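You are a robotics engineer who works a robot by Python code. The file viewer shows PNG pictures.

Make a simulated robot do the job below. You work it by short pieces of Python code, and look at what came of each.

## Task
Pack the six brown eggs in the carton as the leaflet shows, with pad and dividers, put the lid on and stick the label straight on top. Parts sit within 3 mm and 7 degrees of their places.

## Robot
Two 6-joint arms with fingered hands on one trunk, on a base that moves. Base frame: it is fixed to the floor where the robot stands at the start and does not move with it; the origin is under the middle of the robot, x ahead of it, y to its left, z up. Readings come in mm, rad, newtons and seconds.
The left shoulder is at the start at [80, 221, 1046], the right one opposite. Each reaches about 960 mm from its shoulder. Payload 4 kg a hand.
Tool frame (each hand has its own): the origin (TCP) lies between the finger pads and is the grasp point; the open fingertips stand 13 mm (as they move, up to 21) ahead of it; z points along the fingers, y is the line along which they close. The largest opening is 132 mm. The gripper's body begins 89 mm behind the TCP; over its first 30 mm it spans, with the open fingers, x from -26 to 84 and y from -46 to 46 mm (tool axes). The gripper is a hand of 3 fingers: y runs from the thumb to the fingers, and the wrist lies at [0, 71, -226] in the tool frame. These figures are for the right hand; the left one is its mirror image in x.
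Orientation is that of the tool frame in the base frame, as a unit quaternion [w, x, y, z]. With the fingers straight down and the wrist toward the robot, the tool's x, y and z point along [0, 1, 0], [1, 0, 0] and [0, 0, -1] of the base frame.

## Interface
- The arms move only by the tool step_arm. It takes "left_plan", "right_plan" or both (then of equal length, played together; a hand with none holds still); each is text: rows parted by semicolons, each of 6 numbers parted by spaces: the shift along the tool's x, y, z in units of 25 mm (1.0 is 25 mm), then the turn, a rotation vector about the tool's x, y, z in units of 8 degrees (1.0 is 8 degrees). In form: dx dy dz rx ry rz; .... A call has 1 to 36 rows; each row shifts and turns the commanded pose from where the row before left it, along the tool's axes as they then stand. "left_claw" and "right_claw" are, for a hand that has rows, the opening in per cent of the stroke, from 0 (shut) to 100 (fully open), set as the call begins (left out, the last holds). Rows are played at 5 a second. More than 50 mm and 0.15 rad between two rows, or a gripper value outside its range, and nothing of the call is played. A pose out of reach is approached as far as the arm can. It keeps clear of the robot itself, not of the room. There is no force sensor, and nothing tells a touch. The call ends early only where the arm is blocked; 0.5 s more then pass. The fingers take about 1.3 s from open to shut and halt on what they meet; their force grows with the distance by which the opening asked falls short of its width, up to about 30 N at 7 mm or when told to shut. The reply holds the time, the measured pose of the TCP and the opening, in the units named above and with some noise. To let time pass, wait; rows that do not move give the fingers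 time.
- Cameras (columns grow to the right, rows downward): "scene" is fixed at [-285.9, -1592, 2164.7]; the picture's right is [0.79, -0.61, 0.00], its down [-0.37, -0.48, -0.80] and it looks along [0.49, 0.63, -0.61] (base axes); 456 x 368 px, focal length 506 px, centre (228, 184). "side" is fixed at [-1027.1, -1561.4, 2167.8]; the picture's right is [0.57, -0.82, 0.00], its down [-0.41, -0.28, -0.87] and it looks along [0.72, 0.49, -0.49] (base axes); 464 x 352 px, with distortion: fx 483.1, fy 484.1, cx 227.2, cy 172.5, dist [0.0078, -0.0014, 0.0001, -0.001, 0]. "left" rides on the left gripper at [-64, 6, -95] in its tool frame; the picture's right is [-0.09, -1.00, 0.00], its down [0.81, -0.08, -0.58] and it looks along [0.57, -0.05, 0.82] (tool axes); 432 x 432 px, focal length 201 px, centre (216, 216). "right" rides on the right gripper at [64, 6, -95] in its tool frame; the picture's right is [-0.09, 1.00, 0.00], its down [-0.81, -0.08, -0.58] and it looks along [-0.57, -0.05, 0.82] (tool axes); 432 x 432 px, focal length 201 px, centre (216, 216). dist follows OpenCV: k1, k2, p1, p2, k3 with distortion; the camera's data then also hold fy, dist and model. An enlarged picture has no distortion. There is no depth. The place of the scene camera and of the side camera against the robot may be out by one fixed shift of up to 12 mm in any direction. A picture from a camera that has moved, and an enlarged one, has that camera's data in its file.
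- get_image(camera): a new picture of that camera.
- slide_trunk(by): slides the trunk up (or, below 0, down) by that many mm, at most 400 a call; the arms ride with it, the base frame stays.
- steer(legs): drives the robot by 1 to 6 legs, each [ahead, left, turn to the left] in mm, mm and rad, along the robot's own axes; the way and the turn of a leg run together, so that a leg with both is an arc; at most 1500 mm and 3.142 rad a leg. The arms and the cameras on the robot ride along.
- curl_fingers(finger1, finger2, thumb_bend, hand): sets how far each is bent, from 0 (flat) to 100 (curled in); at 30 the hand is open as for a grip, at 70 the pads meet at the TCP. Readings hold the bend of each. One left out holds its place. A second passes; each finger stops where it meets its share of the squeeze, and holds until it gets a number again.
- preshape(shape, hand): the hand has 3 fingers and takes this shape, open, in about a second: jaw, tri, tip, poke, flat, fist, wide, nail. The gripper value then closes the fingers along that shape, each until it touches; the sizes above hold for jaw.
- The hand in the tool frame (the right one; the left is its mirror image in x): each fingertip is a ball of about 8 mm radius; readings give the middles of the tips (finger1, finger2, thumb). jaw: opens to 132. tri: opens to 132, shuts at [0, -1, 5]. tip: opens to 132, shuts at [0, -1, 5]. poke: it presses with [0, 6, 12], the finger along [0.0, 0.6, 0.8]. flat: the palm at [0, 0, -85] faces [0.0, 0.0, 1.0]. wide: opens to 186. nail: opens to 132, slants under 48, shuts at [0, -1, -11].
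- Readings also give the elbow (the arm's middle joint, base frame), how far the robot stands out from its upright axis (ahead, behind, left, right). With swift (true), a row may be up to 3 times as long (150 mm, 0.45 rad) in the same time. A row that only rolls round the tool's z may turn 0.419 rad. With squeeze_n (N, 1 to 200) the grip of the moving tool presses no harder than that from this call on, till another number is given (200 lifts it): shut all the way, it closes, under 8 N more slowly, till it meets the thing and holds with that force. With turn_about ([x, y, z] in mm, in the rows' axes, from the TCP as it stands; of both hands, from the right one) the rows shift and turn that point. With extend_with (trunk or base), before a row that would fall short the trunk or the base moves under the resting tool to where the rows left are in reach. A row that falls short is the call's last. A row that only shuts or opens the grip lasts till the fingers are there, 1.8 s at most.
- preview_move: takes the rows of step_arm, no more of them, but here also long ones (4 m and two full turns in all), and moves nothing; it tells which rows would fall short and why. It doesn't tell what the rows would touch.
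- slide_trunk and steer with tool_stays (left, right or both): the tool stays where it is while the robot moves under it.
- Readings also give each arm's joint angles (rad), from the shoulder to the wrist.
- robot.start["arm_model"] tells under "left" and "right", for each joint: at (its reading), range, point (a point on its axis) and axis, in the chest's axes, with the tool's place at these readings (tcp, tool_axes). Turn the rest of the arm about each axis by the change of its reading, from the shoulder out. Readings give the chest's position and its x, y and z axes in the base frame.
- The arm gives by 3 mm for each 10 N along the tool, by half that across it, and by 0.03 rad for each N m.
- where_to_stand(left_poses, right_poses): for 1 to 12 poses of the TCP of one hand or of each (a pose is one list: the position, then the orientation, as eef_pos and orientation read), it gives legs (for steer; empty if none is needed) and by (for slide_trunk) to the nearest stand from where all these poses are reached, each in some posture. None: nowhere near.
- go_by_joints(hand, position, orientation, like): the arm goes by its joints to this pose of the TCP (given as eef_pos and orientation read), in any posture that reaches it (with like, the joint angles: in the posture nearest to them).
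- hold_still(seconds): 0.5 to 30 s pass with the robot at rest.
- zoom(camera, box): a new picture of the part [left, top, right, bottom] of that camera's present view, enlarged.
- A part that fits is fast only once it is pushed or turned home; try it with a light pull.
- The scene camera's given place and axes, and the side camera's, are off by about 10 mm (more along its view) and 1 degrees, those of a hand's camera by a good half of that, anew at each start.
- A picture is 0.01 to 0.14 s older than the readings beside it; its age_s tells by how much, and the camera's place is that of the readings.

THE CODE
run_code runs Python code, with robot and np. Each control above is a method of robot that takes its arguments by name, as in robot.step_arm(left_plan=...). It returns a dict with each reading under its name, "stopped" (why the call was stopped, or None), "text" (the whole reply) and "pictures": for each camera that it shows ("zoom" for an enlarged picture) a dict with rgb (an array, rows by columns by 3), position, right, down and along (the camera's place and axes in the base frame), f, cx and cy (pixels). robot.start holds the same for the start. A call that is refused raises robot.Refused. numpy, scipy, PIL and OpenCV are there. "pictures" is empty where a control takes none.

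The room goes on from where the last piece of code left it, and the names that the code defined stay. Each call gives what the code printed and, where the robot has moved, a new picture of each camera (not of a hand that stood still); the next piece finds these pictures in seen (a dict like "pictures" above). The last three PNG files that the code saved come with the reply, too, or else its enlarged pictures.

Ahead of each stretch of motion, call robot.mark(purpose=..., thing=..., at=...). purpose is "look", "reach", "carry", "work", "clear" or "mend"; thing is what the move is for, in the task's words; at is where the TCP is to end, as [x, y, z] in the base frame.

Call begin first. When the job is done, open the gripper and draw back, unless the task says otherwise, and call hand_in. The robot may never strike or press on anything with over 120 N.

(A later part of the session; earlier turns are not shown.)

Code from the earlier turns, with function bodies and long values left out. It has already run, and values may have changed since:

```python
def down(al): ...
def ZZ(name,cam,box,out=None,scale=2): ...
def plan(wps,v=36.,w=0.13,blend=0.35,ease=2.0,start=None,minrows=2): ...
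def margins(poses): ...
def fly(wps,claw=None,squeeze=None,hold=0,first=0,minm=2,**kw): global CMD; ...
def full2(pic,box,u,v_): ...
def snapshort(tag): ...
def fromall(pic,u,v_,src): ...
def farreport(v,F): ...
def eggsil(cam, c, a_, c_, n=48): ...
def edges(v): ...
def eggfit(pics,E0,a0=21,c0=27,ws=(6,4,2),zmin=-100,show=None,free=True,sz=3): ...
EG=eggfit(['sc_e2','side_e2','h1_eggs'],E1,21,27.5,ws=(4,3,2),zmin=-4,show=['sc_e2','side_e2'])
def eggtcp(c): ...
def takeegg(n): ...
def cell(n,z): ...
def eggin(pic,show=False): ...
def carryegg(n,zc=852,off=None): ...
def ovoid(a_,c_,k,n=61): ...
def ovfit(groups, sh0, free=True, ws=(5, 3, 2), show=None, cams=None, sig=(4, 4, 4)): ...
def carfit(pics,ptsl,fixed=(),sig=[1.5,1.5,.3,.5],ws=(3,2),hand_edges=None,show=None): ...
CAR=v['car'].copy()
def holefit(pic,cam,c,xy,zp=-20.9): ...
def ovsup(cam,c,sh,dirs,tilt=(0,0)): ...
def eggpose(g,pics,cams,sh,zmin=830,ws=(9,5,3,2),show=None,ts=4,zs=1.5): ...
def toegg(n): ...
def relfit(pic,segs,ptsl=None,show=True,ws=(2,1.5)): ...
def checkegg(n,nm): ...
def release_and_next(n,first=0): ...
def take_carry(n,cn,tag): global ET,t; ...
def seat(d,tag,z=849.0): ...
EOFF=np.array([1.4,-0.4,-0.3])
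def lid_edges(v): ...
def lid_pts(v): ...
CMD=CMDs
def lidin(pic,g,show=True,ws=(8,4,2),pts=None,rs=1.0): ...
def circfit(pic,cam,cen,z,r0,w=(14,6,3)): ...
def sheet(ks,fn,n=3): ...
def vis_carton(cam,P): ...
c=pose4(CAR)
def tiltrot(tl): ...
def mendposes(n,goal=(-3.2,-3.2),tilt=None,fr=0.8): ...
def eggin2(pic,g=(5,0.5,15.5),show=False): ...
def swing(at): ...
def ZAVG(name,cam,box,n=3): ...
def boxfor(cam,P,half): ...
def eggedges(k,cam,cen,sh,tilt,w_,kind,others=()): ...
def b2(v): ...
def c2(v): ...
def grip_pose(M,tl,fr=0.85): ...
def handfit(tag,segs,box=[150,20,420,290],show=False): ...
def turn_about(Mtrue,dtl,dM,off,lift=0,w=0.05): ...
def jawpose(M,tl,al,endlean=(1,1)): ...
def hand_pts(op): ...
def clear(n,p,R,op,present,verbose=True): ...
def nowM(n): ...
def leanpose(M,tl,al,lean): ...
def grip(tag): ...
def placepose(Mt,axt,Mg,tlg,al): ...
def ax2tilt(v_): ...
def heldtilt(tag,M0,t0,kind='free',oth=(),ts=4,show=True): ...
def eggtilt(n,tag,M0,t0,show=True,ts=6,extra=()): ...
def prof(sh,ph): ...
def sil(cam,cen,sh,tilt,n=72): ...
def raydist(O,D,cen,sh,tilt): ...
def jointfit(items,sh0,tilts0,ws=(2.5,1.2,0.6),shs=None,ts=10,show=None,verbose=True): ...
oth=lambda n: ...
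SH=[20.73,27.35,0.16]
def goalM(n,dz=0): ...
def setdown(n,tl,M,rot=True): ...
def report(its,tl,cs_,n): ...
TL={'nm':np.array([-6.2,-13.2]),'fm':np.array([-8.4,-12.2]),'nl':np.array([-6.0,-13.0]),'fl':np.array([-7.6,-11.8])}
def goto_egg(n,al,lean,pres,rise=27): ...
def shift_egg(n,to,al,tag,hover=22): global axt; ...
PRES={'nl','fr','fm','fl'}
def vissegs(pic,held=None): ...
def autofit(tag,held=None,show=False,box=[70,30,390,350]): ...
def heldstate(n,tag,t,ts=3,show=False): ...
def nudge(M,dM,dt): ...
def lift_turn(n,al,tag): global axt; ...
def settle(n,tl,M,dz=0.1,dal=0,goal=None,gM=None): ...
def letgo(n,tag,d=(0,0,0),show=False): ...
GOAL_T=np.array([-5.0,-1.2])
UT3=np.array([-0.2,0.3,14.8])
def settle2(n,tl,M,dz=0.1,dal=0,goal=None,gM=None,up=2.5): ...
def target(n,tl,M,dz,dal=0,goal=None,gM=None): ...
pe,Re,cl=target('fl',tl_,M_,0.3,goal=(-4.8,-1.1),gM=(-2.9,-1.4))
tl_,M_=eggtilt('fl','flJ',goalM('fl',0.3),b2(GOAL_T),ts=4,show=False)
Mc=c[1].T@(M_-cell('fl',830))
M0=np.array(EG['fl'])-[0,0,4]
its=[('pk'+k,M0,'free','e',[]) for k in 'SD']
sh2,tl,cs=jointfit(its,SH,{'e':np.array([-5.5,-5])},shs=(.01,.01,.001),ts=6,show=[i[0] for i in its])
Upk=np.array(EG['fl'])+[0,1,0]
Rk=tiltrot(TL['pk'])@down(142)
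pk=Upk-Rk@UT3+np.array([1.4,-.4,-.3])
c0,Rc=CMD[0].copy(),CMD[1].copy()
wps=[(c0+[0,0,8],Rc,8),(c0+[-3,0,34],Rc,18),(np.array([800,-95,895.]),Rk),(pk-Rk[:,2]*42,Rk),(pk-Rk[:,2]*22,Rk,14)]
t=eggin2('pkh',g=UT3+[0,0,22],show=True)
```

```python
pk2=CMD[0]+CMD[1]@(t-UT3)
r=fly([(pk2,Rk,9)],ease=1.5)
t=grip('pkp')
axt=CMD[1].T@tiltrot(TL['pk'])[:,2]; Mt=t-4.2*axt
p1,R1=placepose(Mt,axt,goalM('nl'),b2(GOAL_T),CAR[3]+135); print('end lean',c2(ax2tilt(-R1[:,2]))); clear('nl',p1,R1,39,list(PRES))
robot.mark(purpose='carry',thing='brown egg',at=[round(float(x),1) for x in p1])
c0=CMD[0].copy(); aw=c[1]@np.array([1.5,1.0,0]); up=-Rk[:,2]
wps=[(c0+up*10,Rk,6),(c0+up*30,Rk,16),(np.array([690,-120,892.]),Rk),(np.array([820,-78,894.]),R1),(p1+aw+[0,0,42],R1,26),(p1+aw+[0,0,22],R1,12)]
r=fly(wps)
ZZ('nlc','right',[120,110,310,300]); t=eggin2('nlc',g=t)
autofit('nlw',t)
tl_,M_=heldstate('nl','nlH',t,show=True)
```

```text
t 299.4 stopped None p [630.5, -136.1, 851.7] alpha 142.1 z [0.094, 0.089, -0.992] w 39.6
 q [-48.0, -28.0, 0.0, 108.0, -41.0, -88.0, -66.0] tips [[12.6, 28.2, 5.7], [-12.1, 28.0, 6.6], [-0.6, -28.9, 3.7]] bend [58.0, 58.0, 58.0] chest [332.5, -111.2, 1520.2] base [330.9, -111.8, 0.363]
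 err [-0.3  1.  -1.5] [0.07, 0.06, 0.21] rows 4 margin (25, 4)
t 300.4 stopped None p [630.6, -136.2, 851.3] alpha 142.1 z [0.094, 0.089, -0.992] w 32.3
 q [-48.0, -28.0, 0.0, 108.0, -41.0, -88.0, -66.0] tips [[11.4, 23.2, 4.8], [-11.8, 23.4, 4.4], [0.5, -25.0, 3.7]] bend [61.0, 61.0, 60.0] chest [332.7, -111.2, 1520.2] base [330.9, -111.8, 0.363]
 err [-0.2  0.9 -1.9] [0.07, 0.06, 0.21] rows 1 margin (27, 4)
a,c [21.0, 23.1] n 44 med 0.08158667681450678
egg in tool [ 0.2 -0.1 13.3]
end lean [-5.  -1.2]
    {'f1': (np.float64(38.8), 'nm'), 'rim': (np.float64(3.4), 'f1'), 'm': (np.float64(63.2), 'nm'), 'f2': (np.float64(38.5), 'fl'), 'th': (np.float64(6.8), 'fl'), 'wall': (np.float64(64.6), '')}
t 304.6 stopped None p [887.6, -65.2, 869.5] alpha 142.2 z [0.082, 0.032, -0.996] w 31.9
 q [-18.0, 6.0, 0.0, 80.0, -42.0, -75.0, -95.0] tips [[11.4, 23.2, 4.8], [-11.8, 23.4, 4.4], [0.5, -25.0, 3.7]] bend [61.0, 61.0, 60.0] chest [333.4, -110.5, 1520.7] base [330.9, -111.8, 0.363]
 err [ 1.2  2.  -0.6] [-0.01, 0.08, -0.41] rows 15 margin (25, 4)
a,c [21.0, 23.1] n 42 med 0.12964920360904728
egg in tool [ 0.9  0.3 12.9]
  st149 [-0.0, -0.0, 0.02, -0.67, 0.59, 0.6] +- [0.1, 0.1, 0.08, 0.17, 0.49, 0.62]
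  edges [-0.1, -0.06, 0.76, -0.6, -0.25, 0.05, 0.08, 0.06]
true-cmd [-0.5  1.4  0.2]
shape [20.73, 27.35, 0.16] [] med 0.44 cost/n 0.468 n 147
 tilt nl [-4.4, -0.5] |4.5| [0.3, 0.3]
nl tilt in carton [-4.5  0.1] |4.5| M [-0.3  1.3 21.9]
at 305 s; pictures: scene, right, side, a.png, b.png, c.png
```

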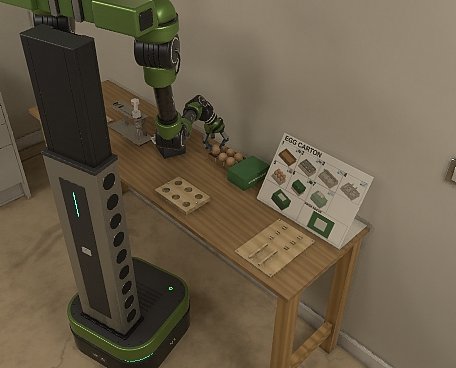

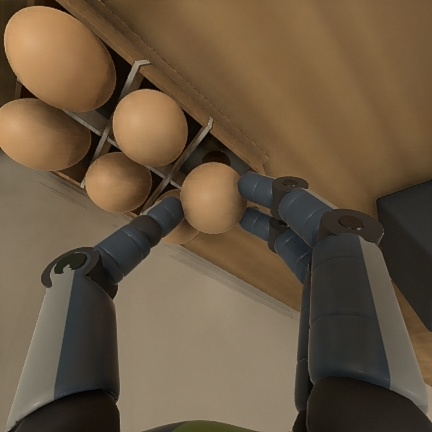

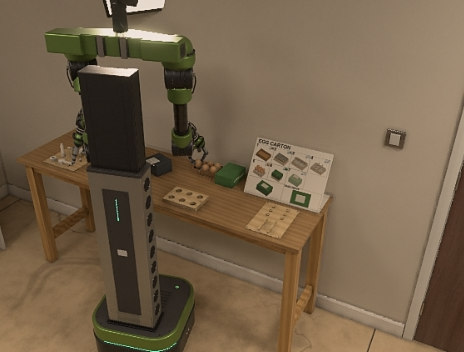

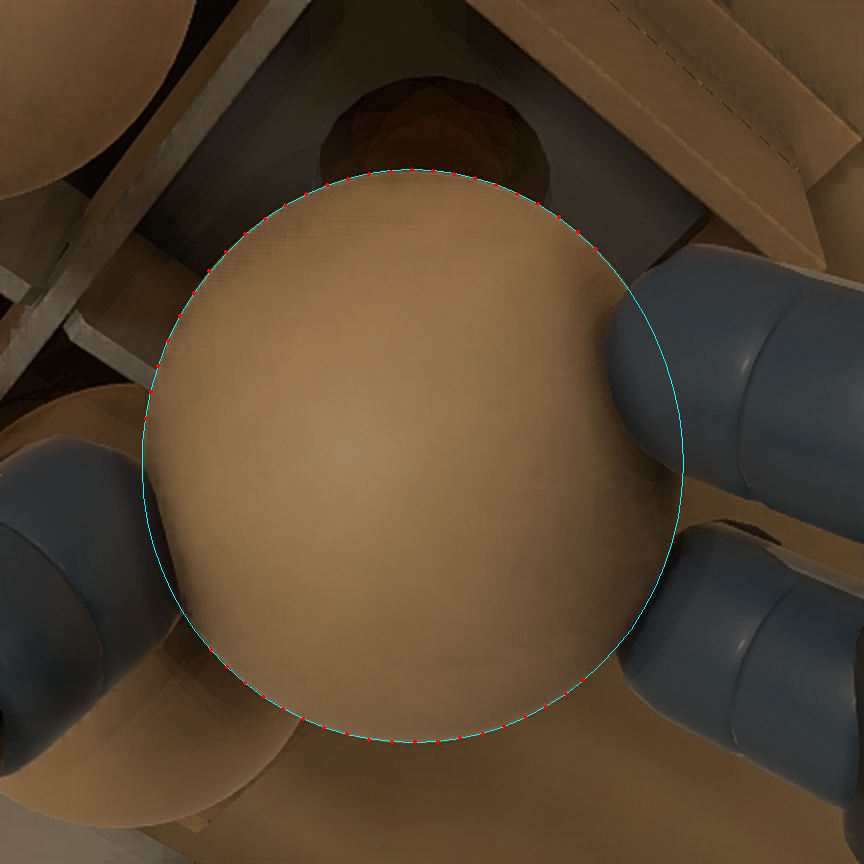

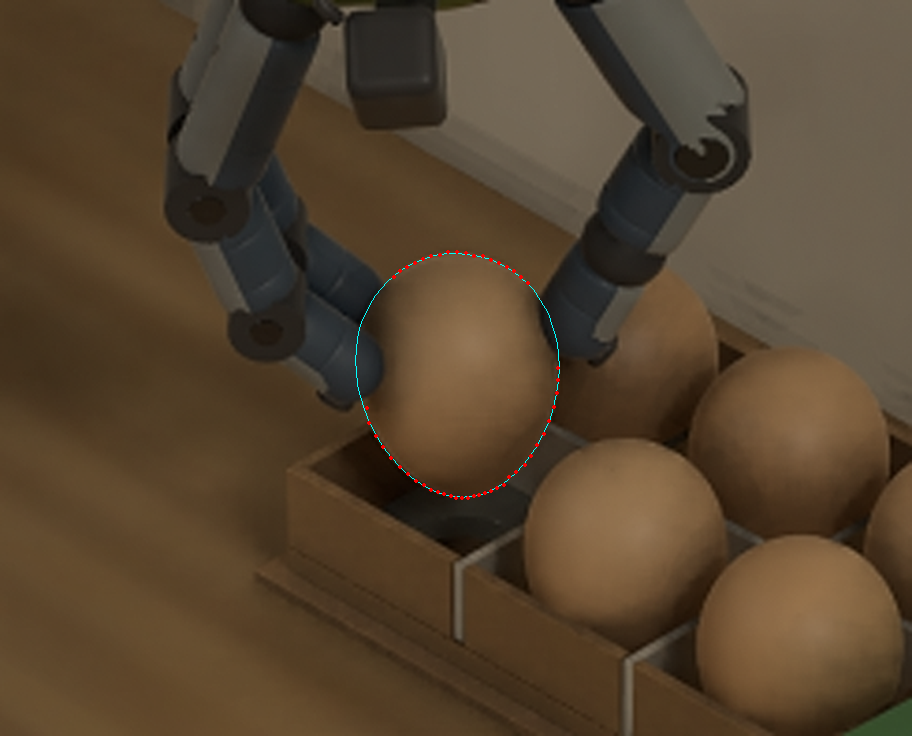

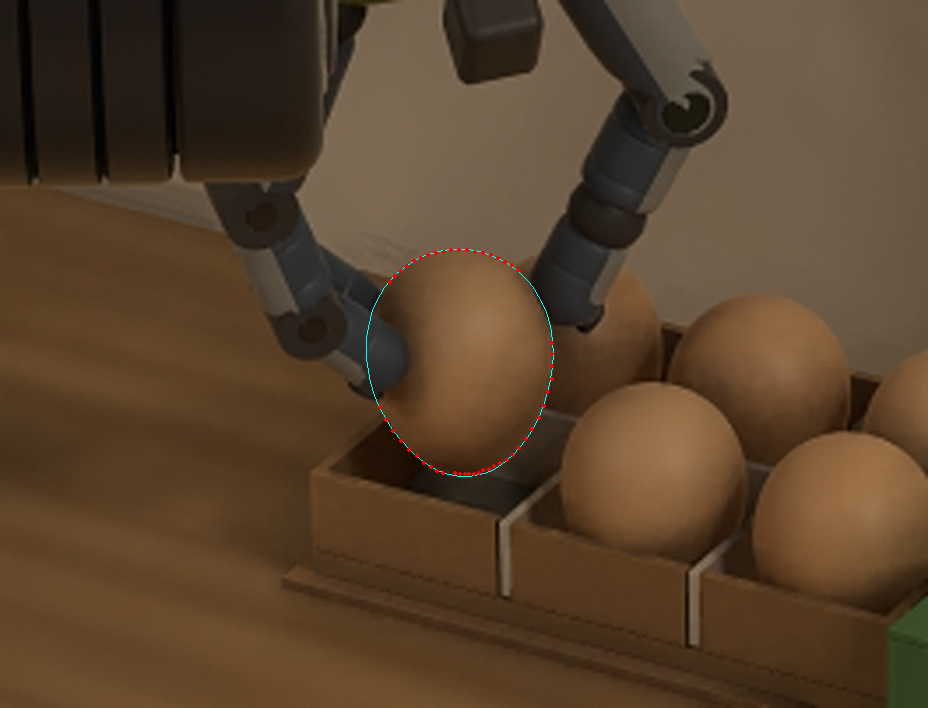

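```python
pe,Re,cl=target('nl',tl_,M_,0.3,goal=(-4.6,-1.0),gM=(-2.7,-1.2))
pe,Re,cl=target('nl',tl_,M_,2.6,goal=(-4.6,-1.0),gM=(-2.7,-1.2))
r=fly([(pe+[0,0,6]+c[1]@np.array([.8,.5,0]),Re,8),(pe,Re,4)],w=0.07,ease=1.4)
autofit('nlw2',t); tl_,M_=eggtilt('nl','nlI',goalM('nl',2.6),b2(GOAL_T),ts=4,show=True)
```

```text
end lean [-5.1 -2.3] dM [ -2.1  -2.8 -20.9]
    {'f1': (np.float64(37.8), 'nm'), 'rim': (np.float64(5.0), 'f1'), 'm': (np.float64(62.5), 'nm'), 'f2': (np.float64(38.8), 'fl'), 'th': (np.float64(6.2), 'nm'), 'wall': (np.float64(65.7), '')}
end lean [-5.1 -2.3] dM [ -2.1  -2.8 -18.6]
    {'f1': (np.float64(38.1), 'nm'), 'rim': (np.float64(7.1), 'f1'), 'm': (np.float64(63.4), 'nm'), 'f2': (np.float64(39.1), 'fl'), 'th': (np.float64(6.9), 'nm'), 'wall': (np.float64(65.7), '')}
t 305.9 stopped None p [883.8, -68.9, 851.6] alpha 142.2 z [0.083, 0.049, -0.995] w 31.9
 q [-17.0, 6.0, 0.0, 78.0, -42.0, -72.0, -93.0] tips [[11.4, 23.2, 4.8], [-11.8, 23.4, 4.4], [0.5, -25.0, 3.7]] bend [61.0, 61.0, 60.0] chest [333.4, -110.5, 1520.7] base [330.9, -111.8, 0.363]
 err [-0.6  1.5  0.1] [-0.12, 0.05, -0.31] rows 5 margin (41, 4)
  st150 [-0.02, 0.0, 0.41, -0.02, 0.33, -0.09] +- [0.1, 0.1, 0.12, 0.2, 0.45, 0.57]
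  edges [-0.23, -0.45, 0.58, 0.38, 0.35, -0.25, -0.2, 0.22]
true-cmd [-1.   0.1 -0.1]
shape [20.73, 27.35, 0.16] [] med 0.28 cost/n 0.194 n 72
 tilt nl [-5.4, 0.5] |5.4| [0.4, 0.8]
nl tilt in carton [-5.3  1.2] |5.4| M [-2.9 -2.5  2.8]
at 306 s; pictures: scene, right, side, a.png, b.png, c.png
```

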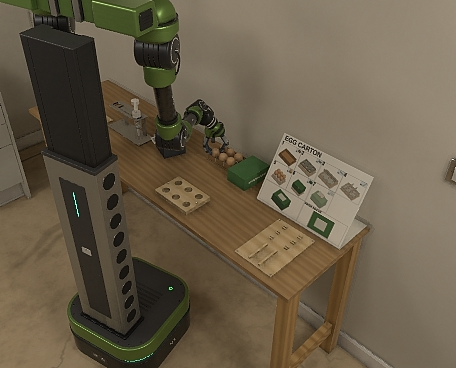

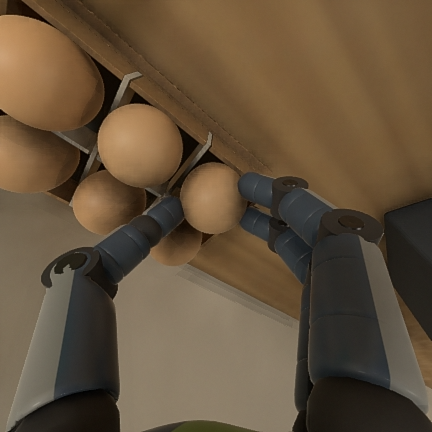

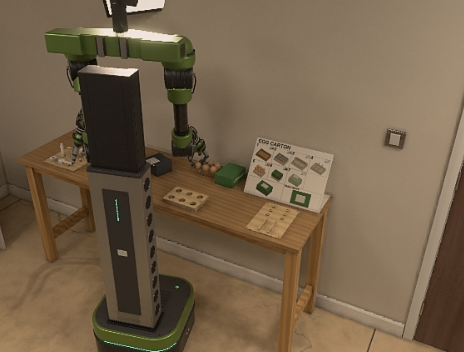

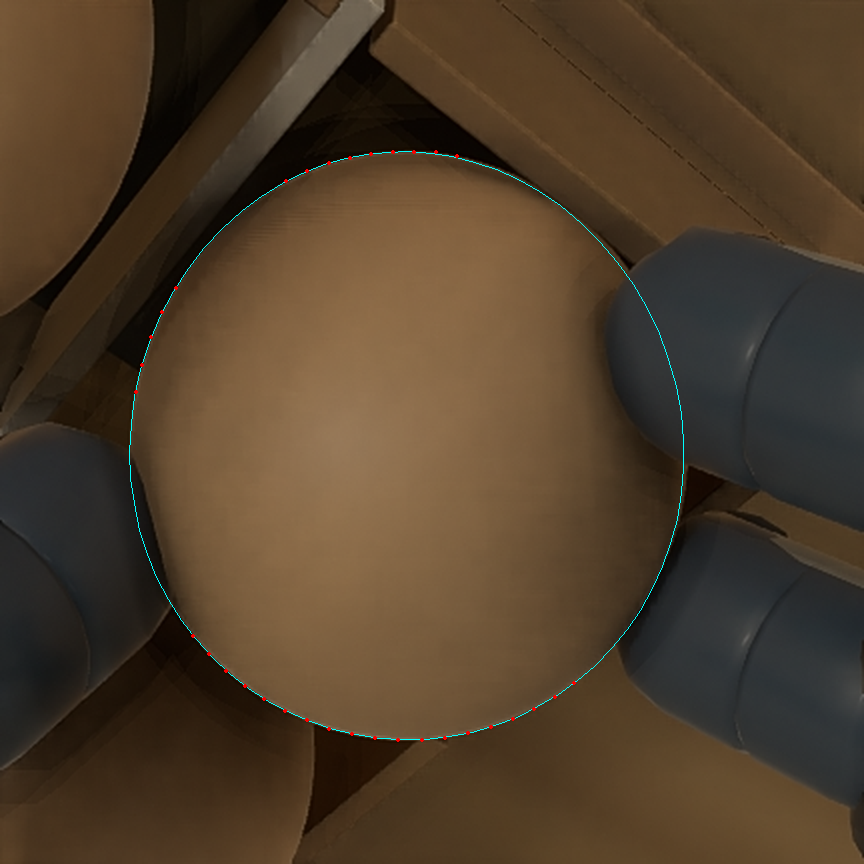

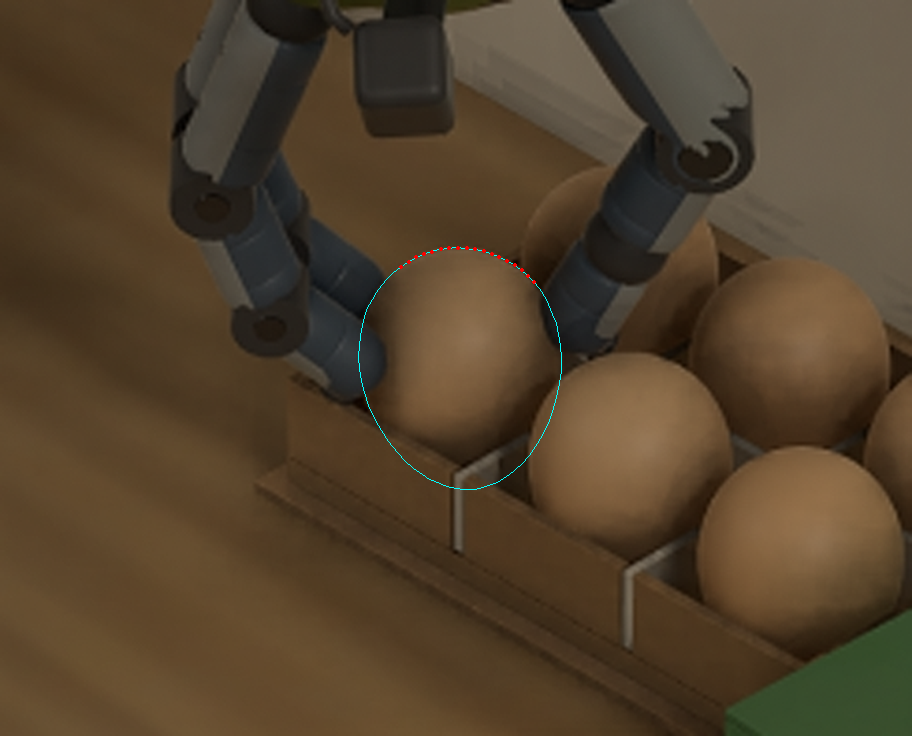

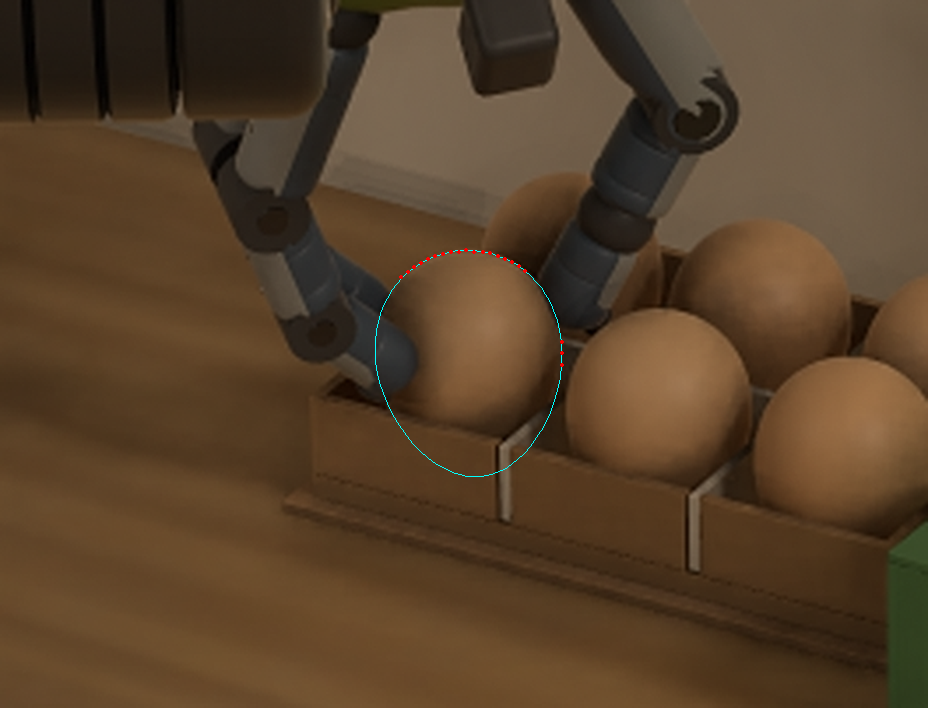

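```python
pe,Re,cl=target('nl',tl_,M_,0.2,goal=(-5.0,0.2),gM=(-2.8,-1.0))
r=fly([(pe+[0,0,1.6],Re,2),(pe,Re,2)],w=0.07,ease=1.0)
autofit('nlw3',t); tl_,M_=eggtilt('nl','nlJ',goalM('nl',0.3),b2(GOAL_T),ts=4,show=False)
Mc=c[1].T@(M_-cell('nl',830))
if np.linalg.norm(c2(tl_))<7 and Mc[0]<-2.1 and Mc[2]<1.7 and Mc[1]>-2:
    robot.mark(purpose='clear',thing='brown egg',at=[round(float(x),1) for x in pe])
    TL['nl'],Mn=letgo('nl','nlF',show=True)
```

```text
end lean [-4.9 -3.3] dM [-0.1  1.5 -1.9]
    {'f1': (np.float64(39.0), 'nm'), 'rim': (np.float64(5.6), 'f1'), 'm': (np.float64(63.3), 'nm'), 'f2': (np.float64(39.3), 'fl'), 'th': (np.float64(7.3), 'nm'), 'wall': (np.float64(65.2), '')}
t 306.6 stopped None p [883.8, -68.0, 850.1] alpha 142.4 z [0.071, 0.068, -0.995] w 31.9
 q [-17.0, 6.0, 0.0, 78.0, -41.0, -71.0, -94.0] tips [[11.4, 23.2, 4.8], [-11.8, 23.4, 4.4], [0.5, -25.0, 3.7]] bend [61.0, 61.0, 60.0] chest [333.5, -110.6, 1520.7] base [330.9, -111.8, 0.363]
 err [-0.6  1.2  0.4] [-0.01, 0.3, -0.14] rows 3 margin (44, 4)
  st151 [-0.02, 0.0, 0.37, -0.73, 0.89, -0.19] +- [0.1, 0.1, 0.1, 0.18, 0.45, 0.57]
  edges [-0.24, -0.55, 0.47, 0.26, 0.34, -0.48, -0.55, -0.29, 0.2]
true-cmd [-1.   0.2  0. ]
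shape [20.73, 27.35, 0.16] [] med 0.25 cost/n 0.183 n 80
 tilt nl [-4.1, -0.8] |4.1| [0.4, 0.7]
nl tilt in carton [-4.1 -0.3] |4.1| M [-2.8 -0.9  1.1]
t 307.3 stopped None p [883.5, -67.8, 849.8] alpha 142.4 z [0.071, 0.068, -0.995] w 31.9
 q [-17.0, 6.0, 0.0, 78.0, -41.0, -71.0, -94.0] tips [[12.4, 23.4, 6.1], [-11.8, 23.4, 4.4], [0.5, -25.0, 3.7]] bend [61.0, 61.0, 60.0] chest [333.4, -110.6, 1520.7] base [330.9, -111.8, 0.363]
 err [-0.9  1.4  0.1] [-0.01, 0.3, -0.14] rows 2 margin (45, 4)
t 308.5 stopped None p [883.6, -67.8, 850.1] alpha 142.4 z [0.071, 0.068, -0.995] w 39.1
 q [-17.0, 6.0, 0.0, 78.0, -41.0, -71.0, -94.0] tips [[12.5, 28.2, 6.2], [-12.5, 27.8, 5.5], [0.0, -29.4, 3.5]] bend [58.0, 58.0, 58.0] chest [333.3, -110.6, 1520.7] base [330.9, -111.8, 0.363]
 err [-0.8  1.4  0.4] [-0.01, 0.3, -0.14] rows 2 margin (45, 4)
  st153 [-0.02, 0.0, 0.3, -0.83, 0.97, -0.23] +- [0.1, 0.1, 0.12, 0.2, 0.44, 0.57]
  edges [-0.23, -0.59, 0.58, 0.49, 0.38, -0.3, 0.06, -0.07]
true-cmd [-1.4  0.5 -0. ]
shape [20.73, 27.35, 0.16] [] med 0.49 cost/n 0.484 n 100
 tilt nl [-4.0, -9.8] |10.6| [0.8, 0.8]
nl tilt in carton [-5.3 -9.2] |10.6| M [-3.  -2.5  0.6]
at 309 s; pictures: scene, right, side, a.png, b.png, c.png
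```

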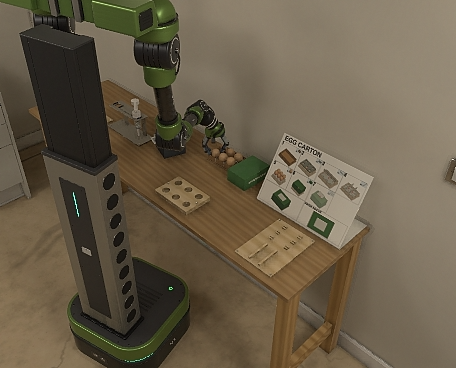

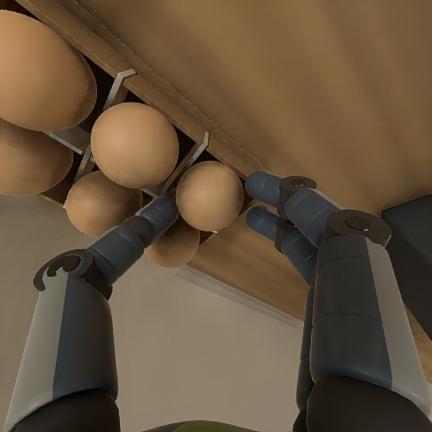

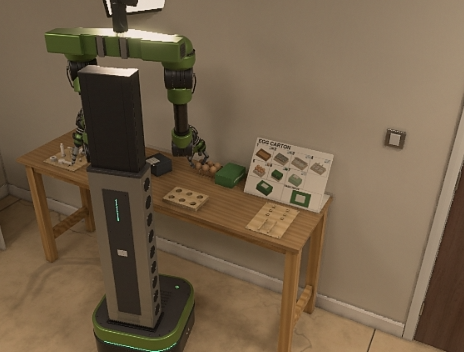

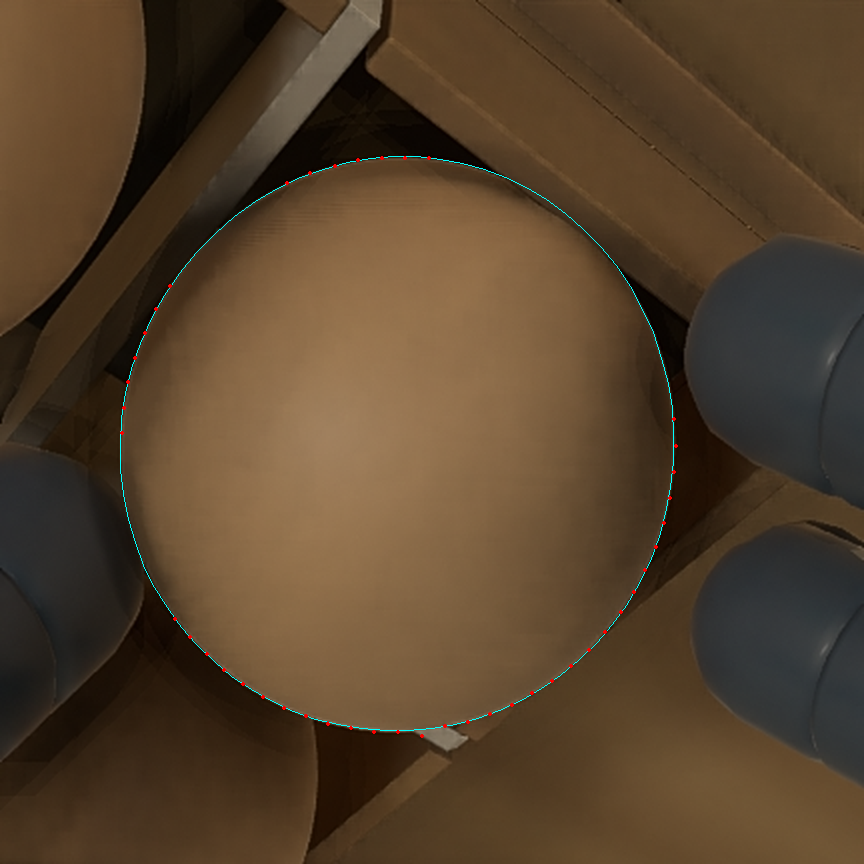

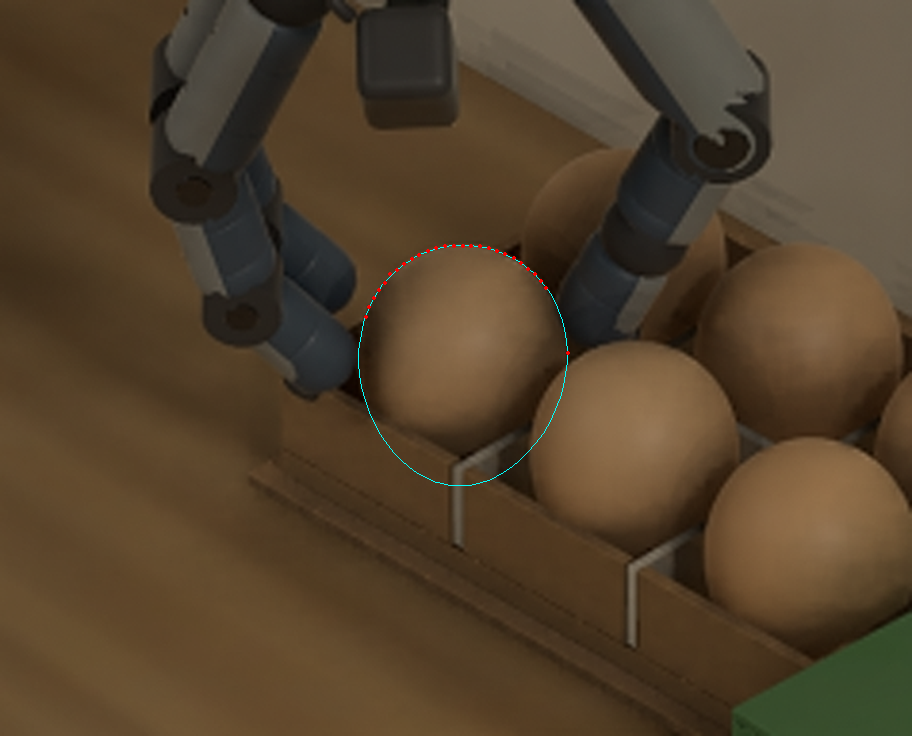

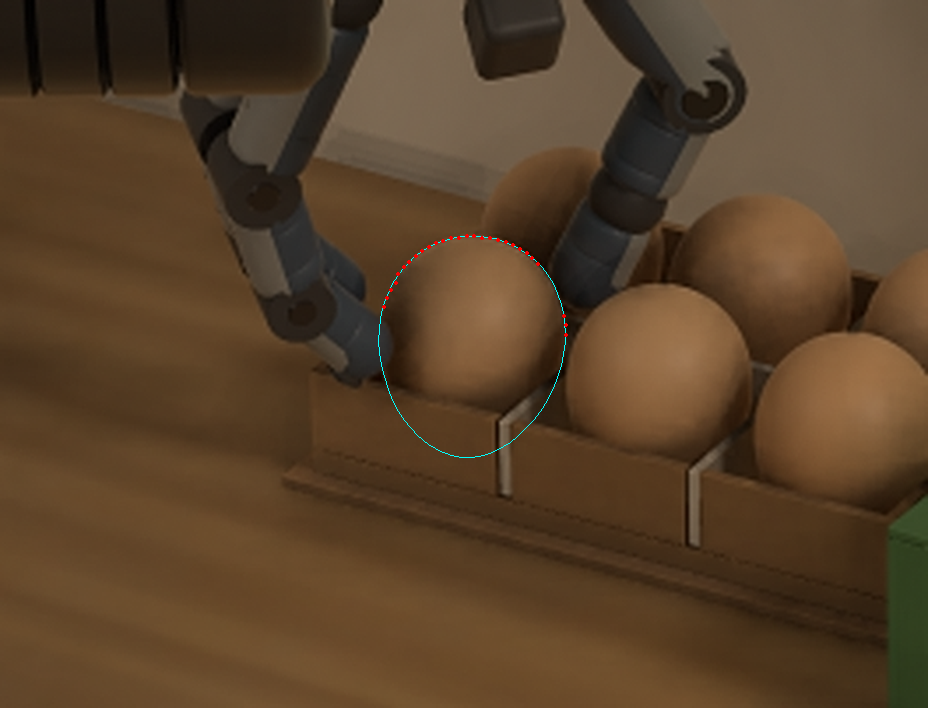

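```python
ZZ('nlg','right',[120,110,310,300]); t=eggin2('nlg',g=UT3)
n='nl'; TL[n]=b2(np.array([-5.2,-7.8]))
robot.mark(purpose='mend',thing='brown egg',at=[round(float(x),1) for x in CMD[0]])
d=CMD[1]@np.r_[(t-np.array([0.5,0.1,0]))[:2],0]; print(d)
r=fly([(CMD[0]+d,CMD[1],2)],claw=0,squeeze=6,ease=1.0)
ZZ('nlp','right',[120,110,310,300]); t=eggin2('nlp',g=UT3); print(r['right_gripper_width'])
assert 27<r['right_gripper_width']<35
axt=CMD[1].T@tiltrot(TL[n])[:,2]; Mt=t-4.2*axt; PRES.discard(n)
aw=c[1]@np.array([.6,1.0,0])
p1,R1=placepose(Mt,axt,goalM(n,4.0)+aw,b2(np.array([-5,0.])),CAR[3]+135); print('end lean',c2(ax2tilt(-R1[:,2]))); cl=clear(n,p1,R1,31,list(PRES))
r=fly([(CMD[0]+[0,0,4.5]+aw,CMD[1],4),(p1,R1,4)],w=0.08)
ZZ('nll','right',[120,110,310,300]); t=eggin2('nll',g=t)
autofit('nlw4',t)
tl_,M_=heldstate('nl','nlK',t,show=True)
```

```text
a,c [21.0, 23.1] n 48 med 0.07310530602042493
egg in tool [ 1.6 -2.  14.5]
[ 1.  -2.2 -0.1]
t 310.2 stopped None p [883.4, -70.6, 850.0] alpha 142.4 z [0.07, 0.07, -0.995] w 30.6
 q [-16.0, 5.0, 0.0, 78.0, -40.0, -71.0, -94.0] tips [[11.3, 21.8, 5.5], [-12.5, 19.7, 6.6], [0.2, -25.9, 4.3]] bend [61.0, 62.0, 59.0] chest [332.9, -110.2, 1520.7] base [330.8, -111.8, 0.363]
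 err [-2.   0.8  0.4] [0.1, 0.35, -0.14] rows 3 margin (45, 4)
a,c [21.0, 23.1] n 43 med 0.07824292096606986
egg in tool [ 0.9 -1.2 14.8]
30.6
end lean [-4.6  4.5]
    {'f1': (np.float64(38.6), 'nm'), 'rim': (np.float64(7.0), 'f2'), 'm': (np.float64(64.3), 'fl'), 'f2': (np.float64(36.2), 'fl'), 'th': (np.float64(8.8), 'fl'), 'wall': (np.float64(67.2), '')}
t 311.8 stopped None p [883.5, -63.9, 853.1] alpha 142.1 z [0.091, -0.062, -0.994] w 31.7
 q [-20.0, 9.0, 0.0, 73.0, -47.0, -76.0, -92.0] tips [[11.3, 21.8, 5.5], [-12.2, 20.5, 5.9], [0.2, -25.9, 4.3]] bend [62.0, 63.0, 59.0] chest [333.4, -110.2, 1520.7] base [330.9, -111.8, 0.363]
 err [-1.4  0.7 -0.4] [0.25, -0.03, -0.11] rows 5 margin (39, 4)
a,c [21.0, 23.1] n 44 med 0.07021570288511285
egg in tool [ 1.5 -1.4 14. ]
  st155 [-0.01, 0.0, 0.16, -0.48, 1.99, 0.17] +- [0.1, 0.1, 0.09, 0.18, 0.33, 0.58]
  edges [-0.3, -0.55, 0.65, 0.34, 0.46, -0.19, -0.32, -0.06, 0.13]
true-cmd [-2.6  0.6  0. ]
shape [20.73, 27.35, 0.16] [] med 0.43 cost/n 0.350 n 79
 tilt nl [-6.9, -0.8] |7.0| [0.5, 0.8]
nl tilt in carton [-7.   0.1] |7.0| M [-3.   0.3  4.8]
at 312 s; pictures: scene, right, side, a.png, b.png, c.png
```

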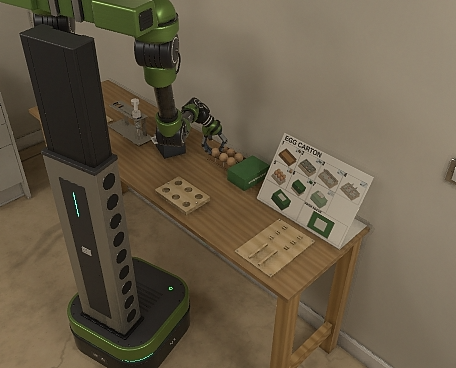

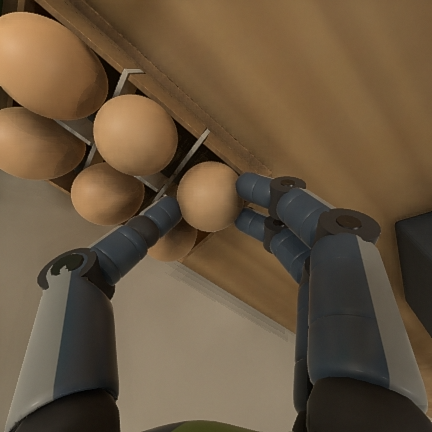

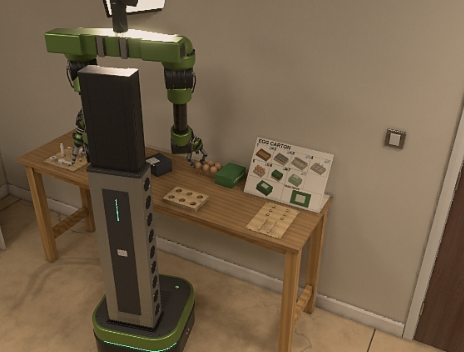

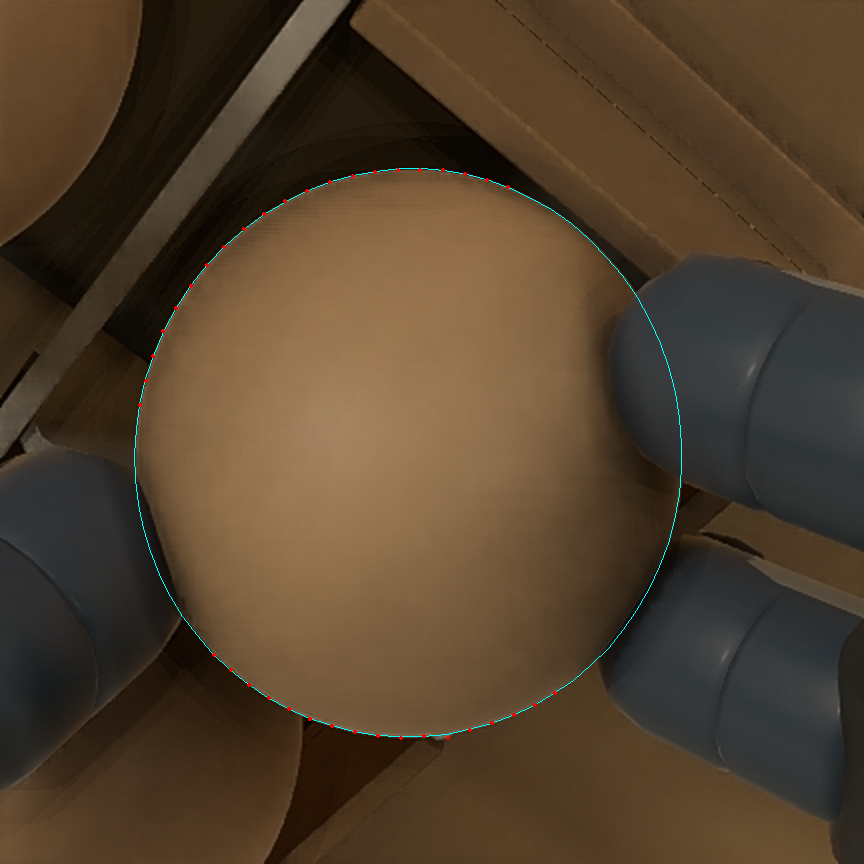

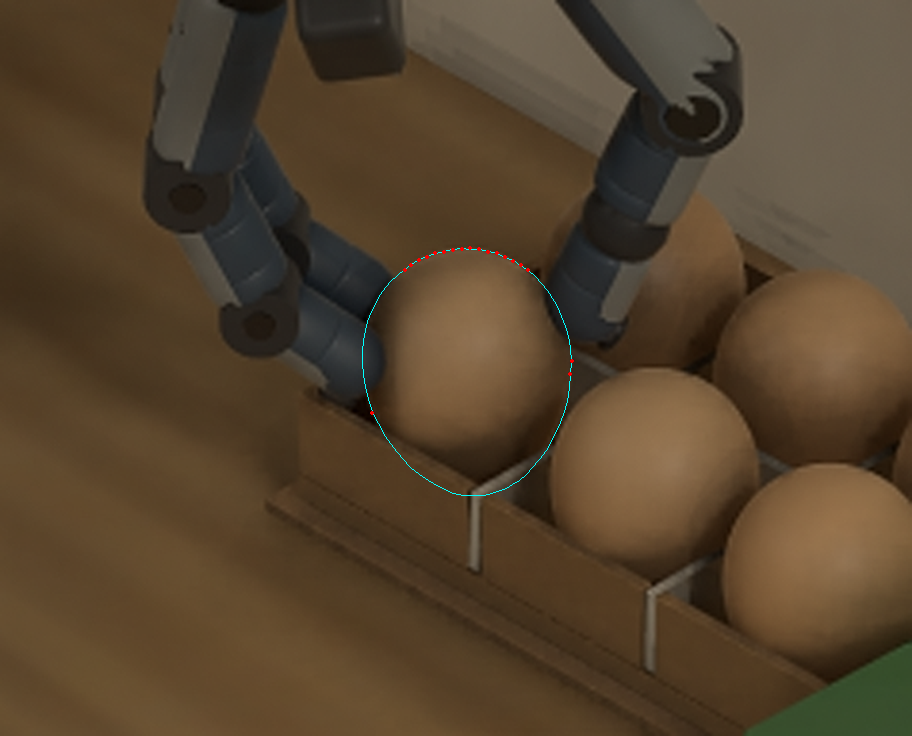

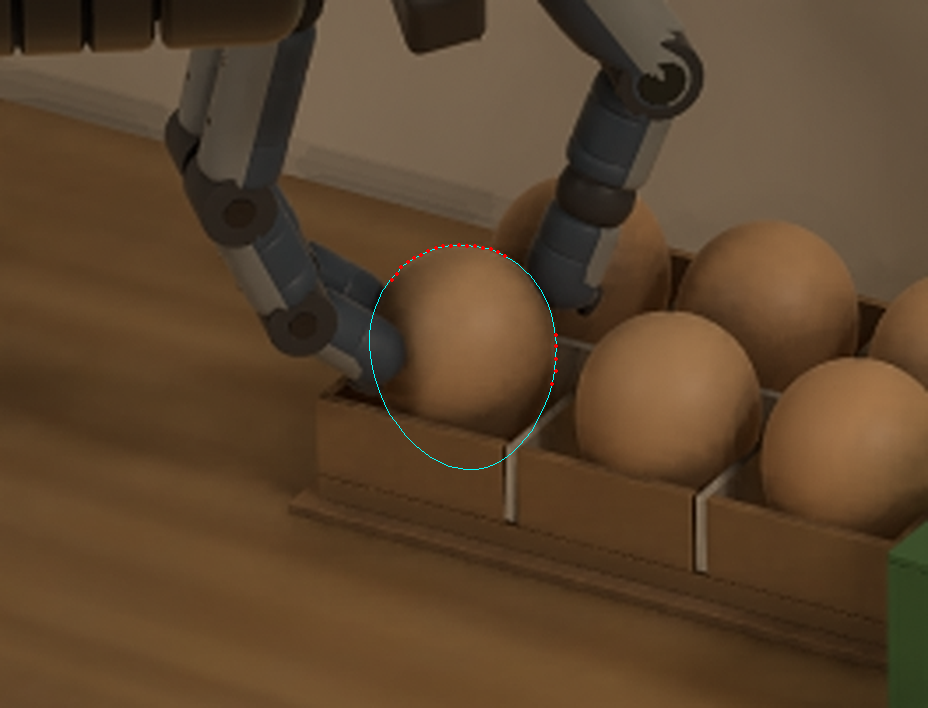

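```python
pe,Re,cl=target('nl',tl_,M_,0.2,goal=(-5.2,0.6),gM=(-2.7,-0.9))
robot.mark(purpose='mend',thing='brown egg',at=[round(float(x),1) for x in pe])
r=fly([(pe+[0,0,3],Re,2),(pe,Re,2)],w=0.07,ease=1.0)
autofit('nlw5',t); tl_,M_=eggtilt('nl','nlL',goalM('nl',0.3),b2(GOAL_T),ts=4,show=False)
Mc=c[1].T@(M_-cell('nl',830)); tc=c2(tl_)
if np.linalg.norm(tc)<6.5 and Mc[0]<-2.2 and Mc[2]<1.6 and Mc[1]>-2 and tc[1]>-0.8:
    robot.mark(purpose='clear',thing='brown egg',at=[round(float(x),1) for x in pe])
    TL['nl'],Mn=letgo('nl','nlG',show=True)
```

```text
end lean [-2.8  5. ] dM [ 0.5 -1.1 -3.9]
    {'f1': (np.float64(40.5), 'nm'), 'rim': (np.float64(3.1), 'f2'), 'm': (np.float64(64.6), 'fl'), 'f2': (np.float64(38.3), 'fl'), 'th': (np.float64(5.7), 'fl'), 'wall': (np.float64(62.0), '')}
t 312.7 stopped None p [884.9, -64.7, 849.7] alpha 142.5 z [0.058, -0.083, -0.995] w 31.7
 q [-20.0, 10.0, 0.0, 71.0, -46.0, -77.0, -93.0] tips [[11.3, 21.8, 5.5], [-12.2, 20.5, 5.9], [0.2, -25.9, 4.3]] bend [62.0, 63.0, 59.0] chest [333.5, -110.4, 1520.7] base [330.9, -111.8, 0.363]
 err [-1.   0.8  0.1] [-0.21, 0.13, 0.04] rows 4 margin (38, 4)
  st156 [-0.01, -0.0, 0.04, -0.91, 1.88, -0.25] +- [0.1, 0.1, 0.08, 0.18, 0.36, 0.69]
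  edges [-0.66, 0.61, 0.37, 0.22, -0.13, -0.53, -0.55, -0.03, 0.21]
true-cmd [-2.2  1.4  0.3]
shape [20.73, 27.35, 0.16] [] med 0.36 cost/n 0.322 n 75
 tilt nl [-5.2, 1.1] |5.3| [0.6, 0.9]
nl tilt in carton [-5.   1.8] |5.3| M [-2.1 -0.3  1.1]
at 313 s; pictures: scene, side, 1092_zoom.png, 1093_zoom.png, 1094_zoom.png
```

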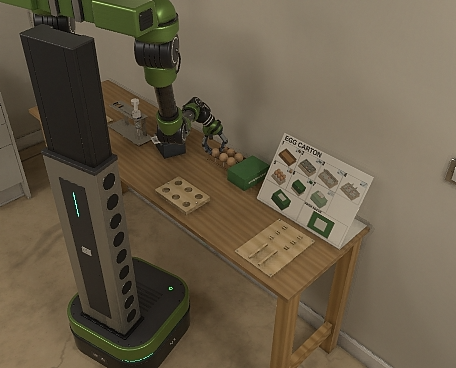

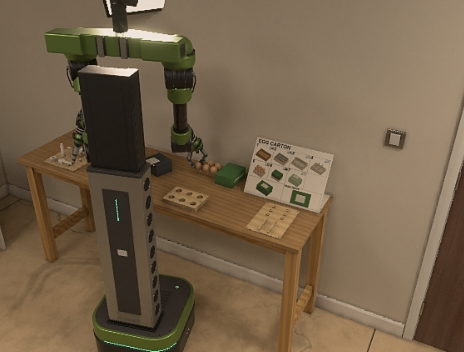

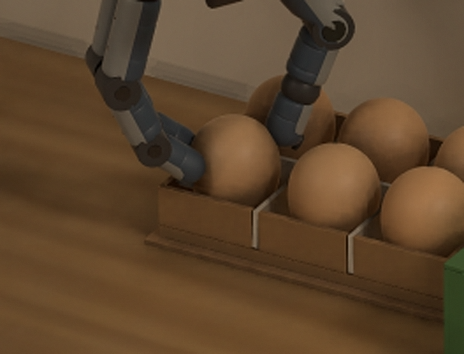

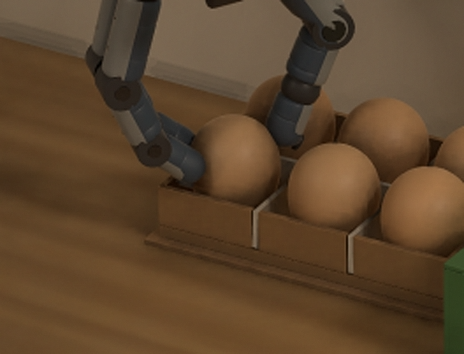

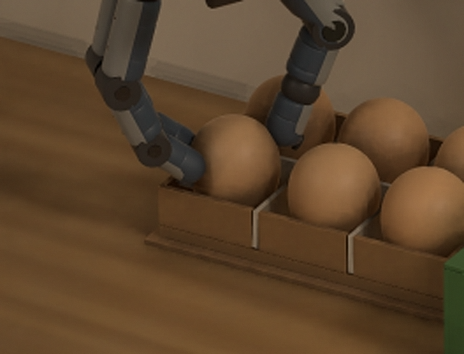

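```python
robot.mark(purpose='clear',thing='brown egg',at=[round(float(x),1) for x in CMD[0]])
TL['nl'],Mn=letgo('nl','nlG',d=(-0.9,-0.7,0.1),show=True)
```

```text
t 313.7 stopped None p [884.8, -65.8, 849.5] alpha 142.5 z [0.06, -0.086, -0.994] w 32.0
 q [-20.0, 10.0, 0.0, 71.0, -46.0, -77.0, -93.0] tips [[11.3, 21.8, 5.5], [-12.2, 20.5, 5.9], [-0.6, -27.6, 4.0]] bend [62.0, 63.0, 59.0] chest [333.2, -110.5, 1520.7] base [330.9, -111.8, 0.363]
 err [-0.3  0.5 -0.2] [-0.41, 0.03, 0.04] rows 2 margin (39, 4)
t 315.0 stopped None p [884.5, -65.8, 849.2] alpha 142.4 z [0.057, -0.085, -0.995] w 38.8
 q [-20.0, 10.0, 0.0, 71.0, -46.0, -77.0, -93.0] tips [[12.4, 26.3, 4.5], [-11.4, 26.8, 5.5], [0.1, -29.9, 4.5]] bend [59.0, 58.0, 58.0] chest [333.4, -110.4, 1520.7] base [330.9, -111.8, 0.363]
 err [-0.6  0.5 -0.5] [-0.36, 0.18, -0.07] rows 2 margin (39, 4)
  st158 [-0.02, 0.01, 0.13, -1.04, 2.0, 0.23] +- [0.1, 0.1, 0.11, 0.19, 0.33, 0.6]
  edges [-0.65, -0.03, 0.41, 0.45, 0.1, -0.42, 0.31, -0.19, -0.04, -0.04]
true-cmd [-2.   1.   0.1]
shape [20.73, 27.35, 0.16] [] med 0.44 cost/n 0.455 n 100
 tilt nl [-5.1, -4.4] |6.7| [0.6, 0.8]
nl tilt in carton [-5.7 -3.6] |6.7| M [-3.2 -2.3  1.3]
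at 316 s; pictures: scene, right, side, a.png, b.png, c.png
```

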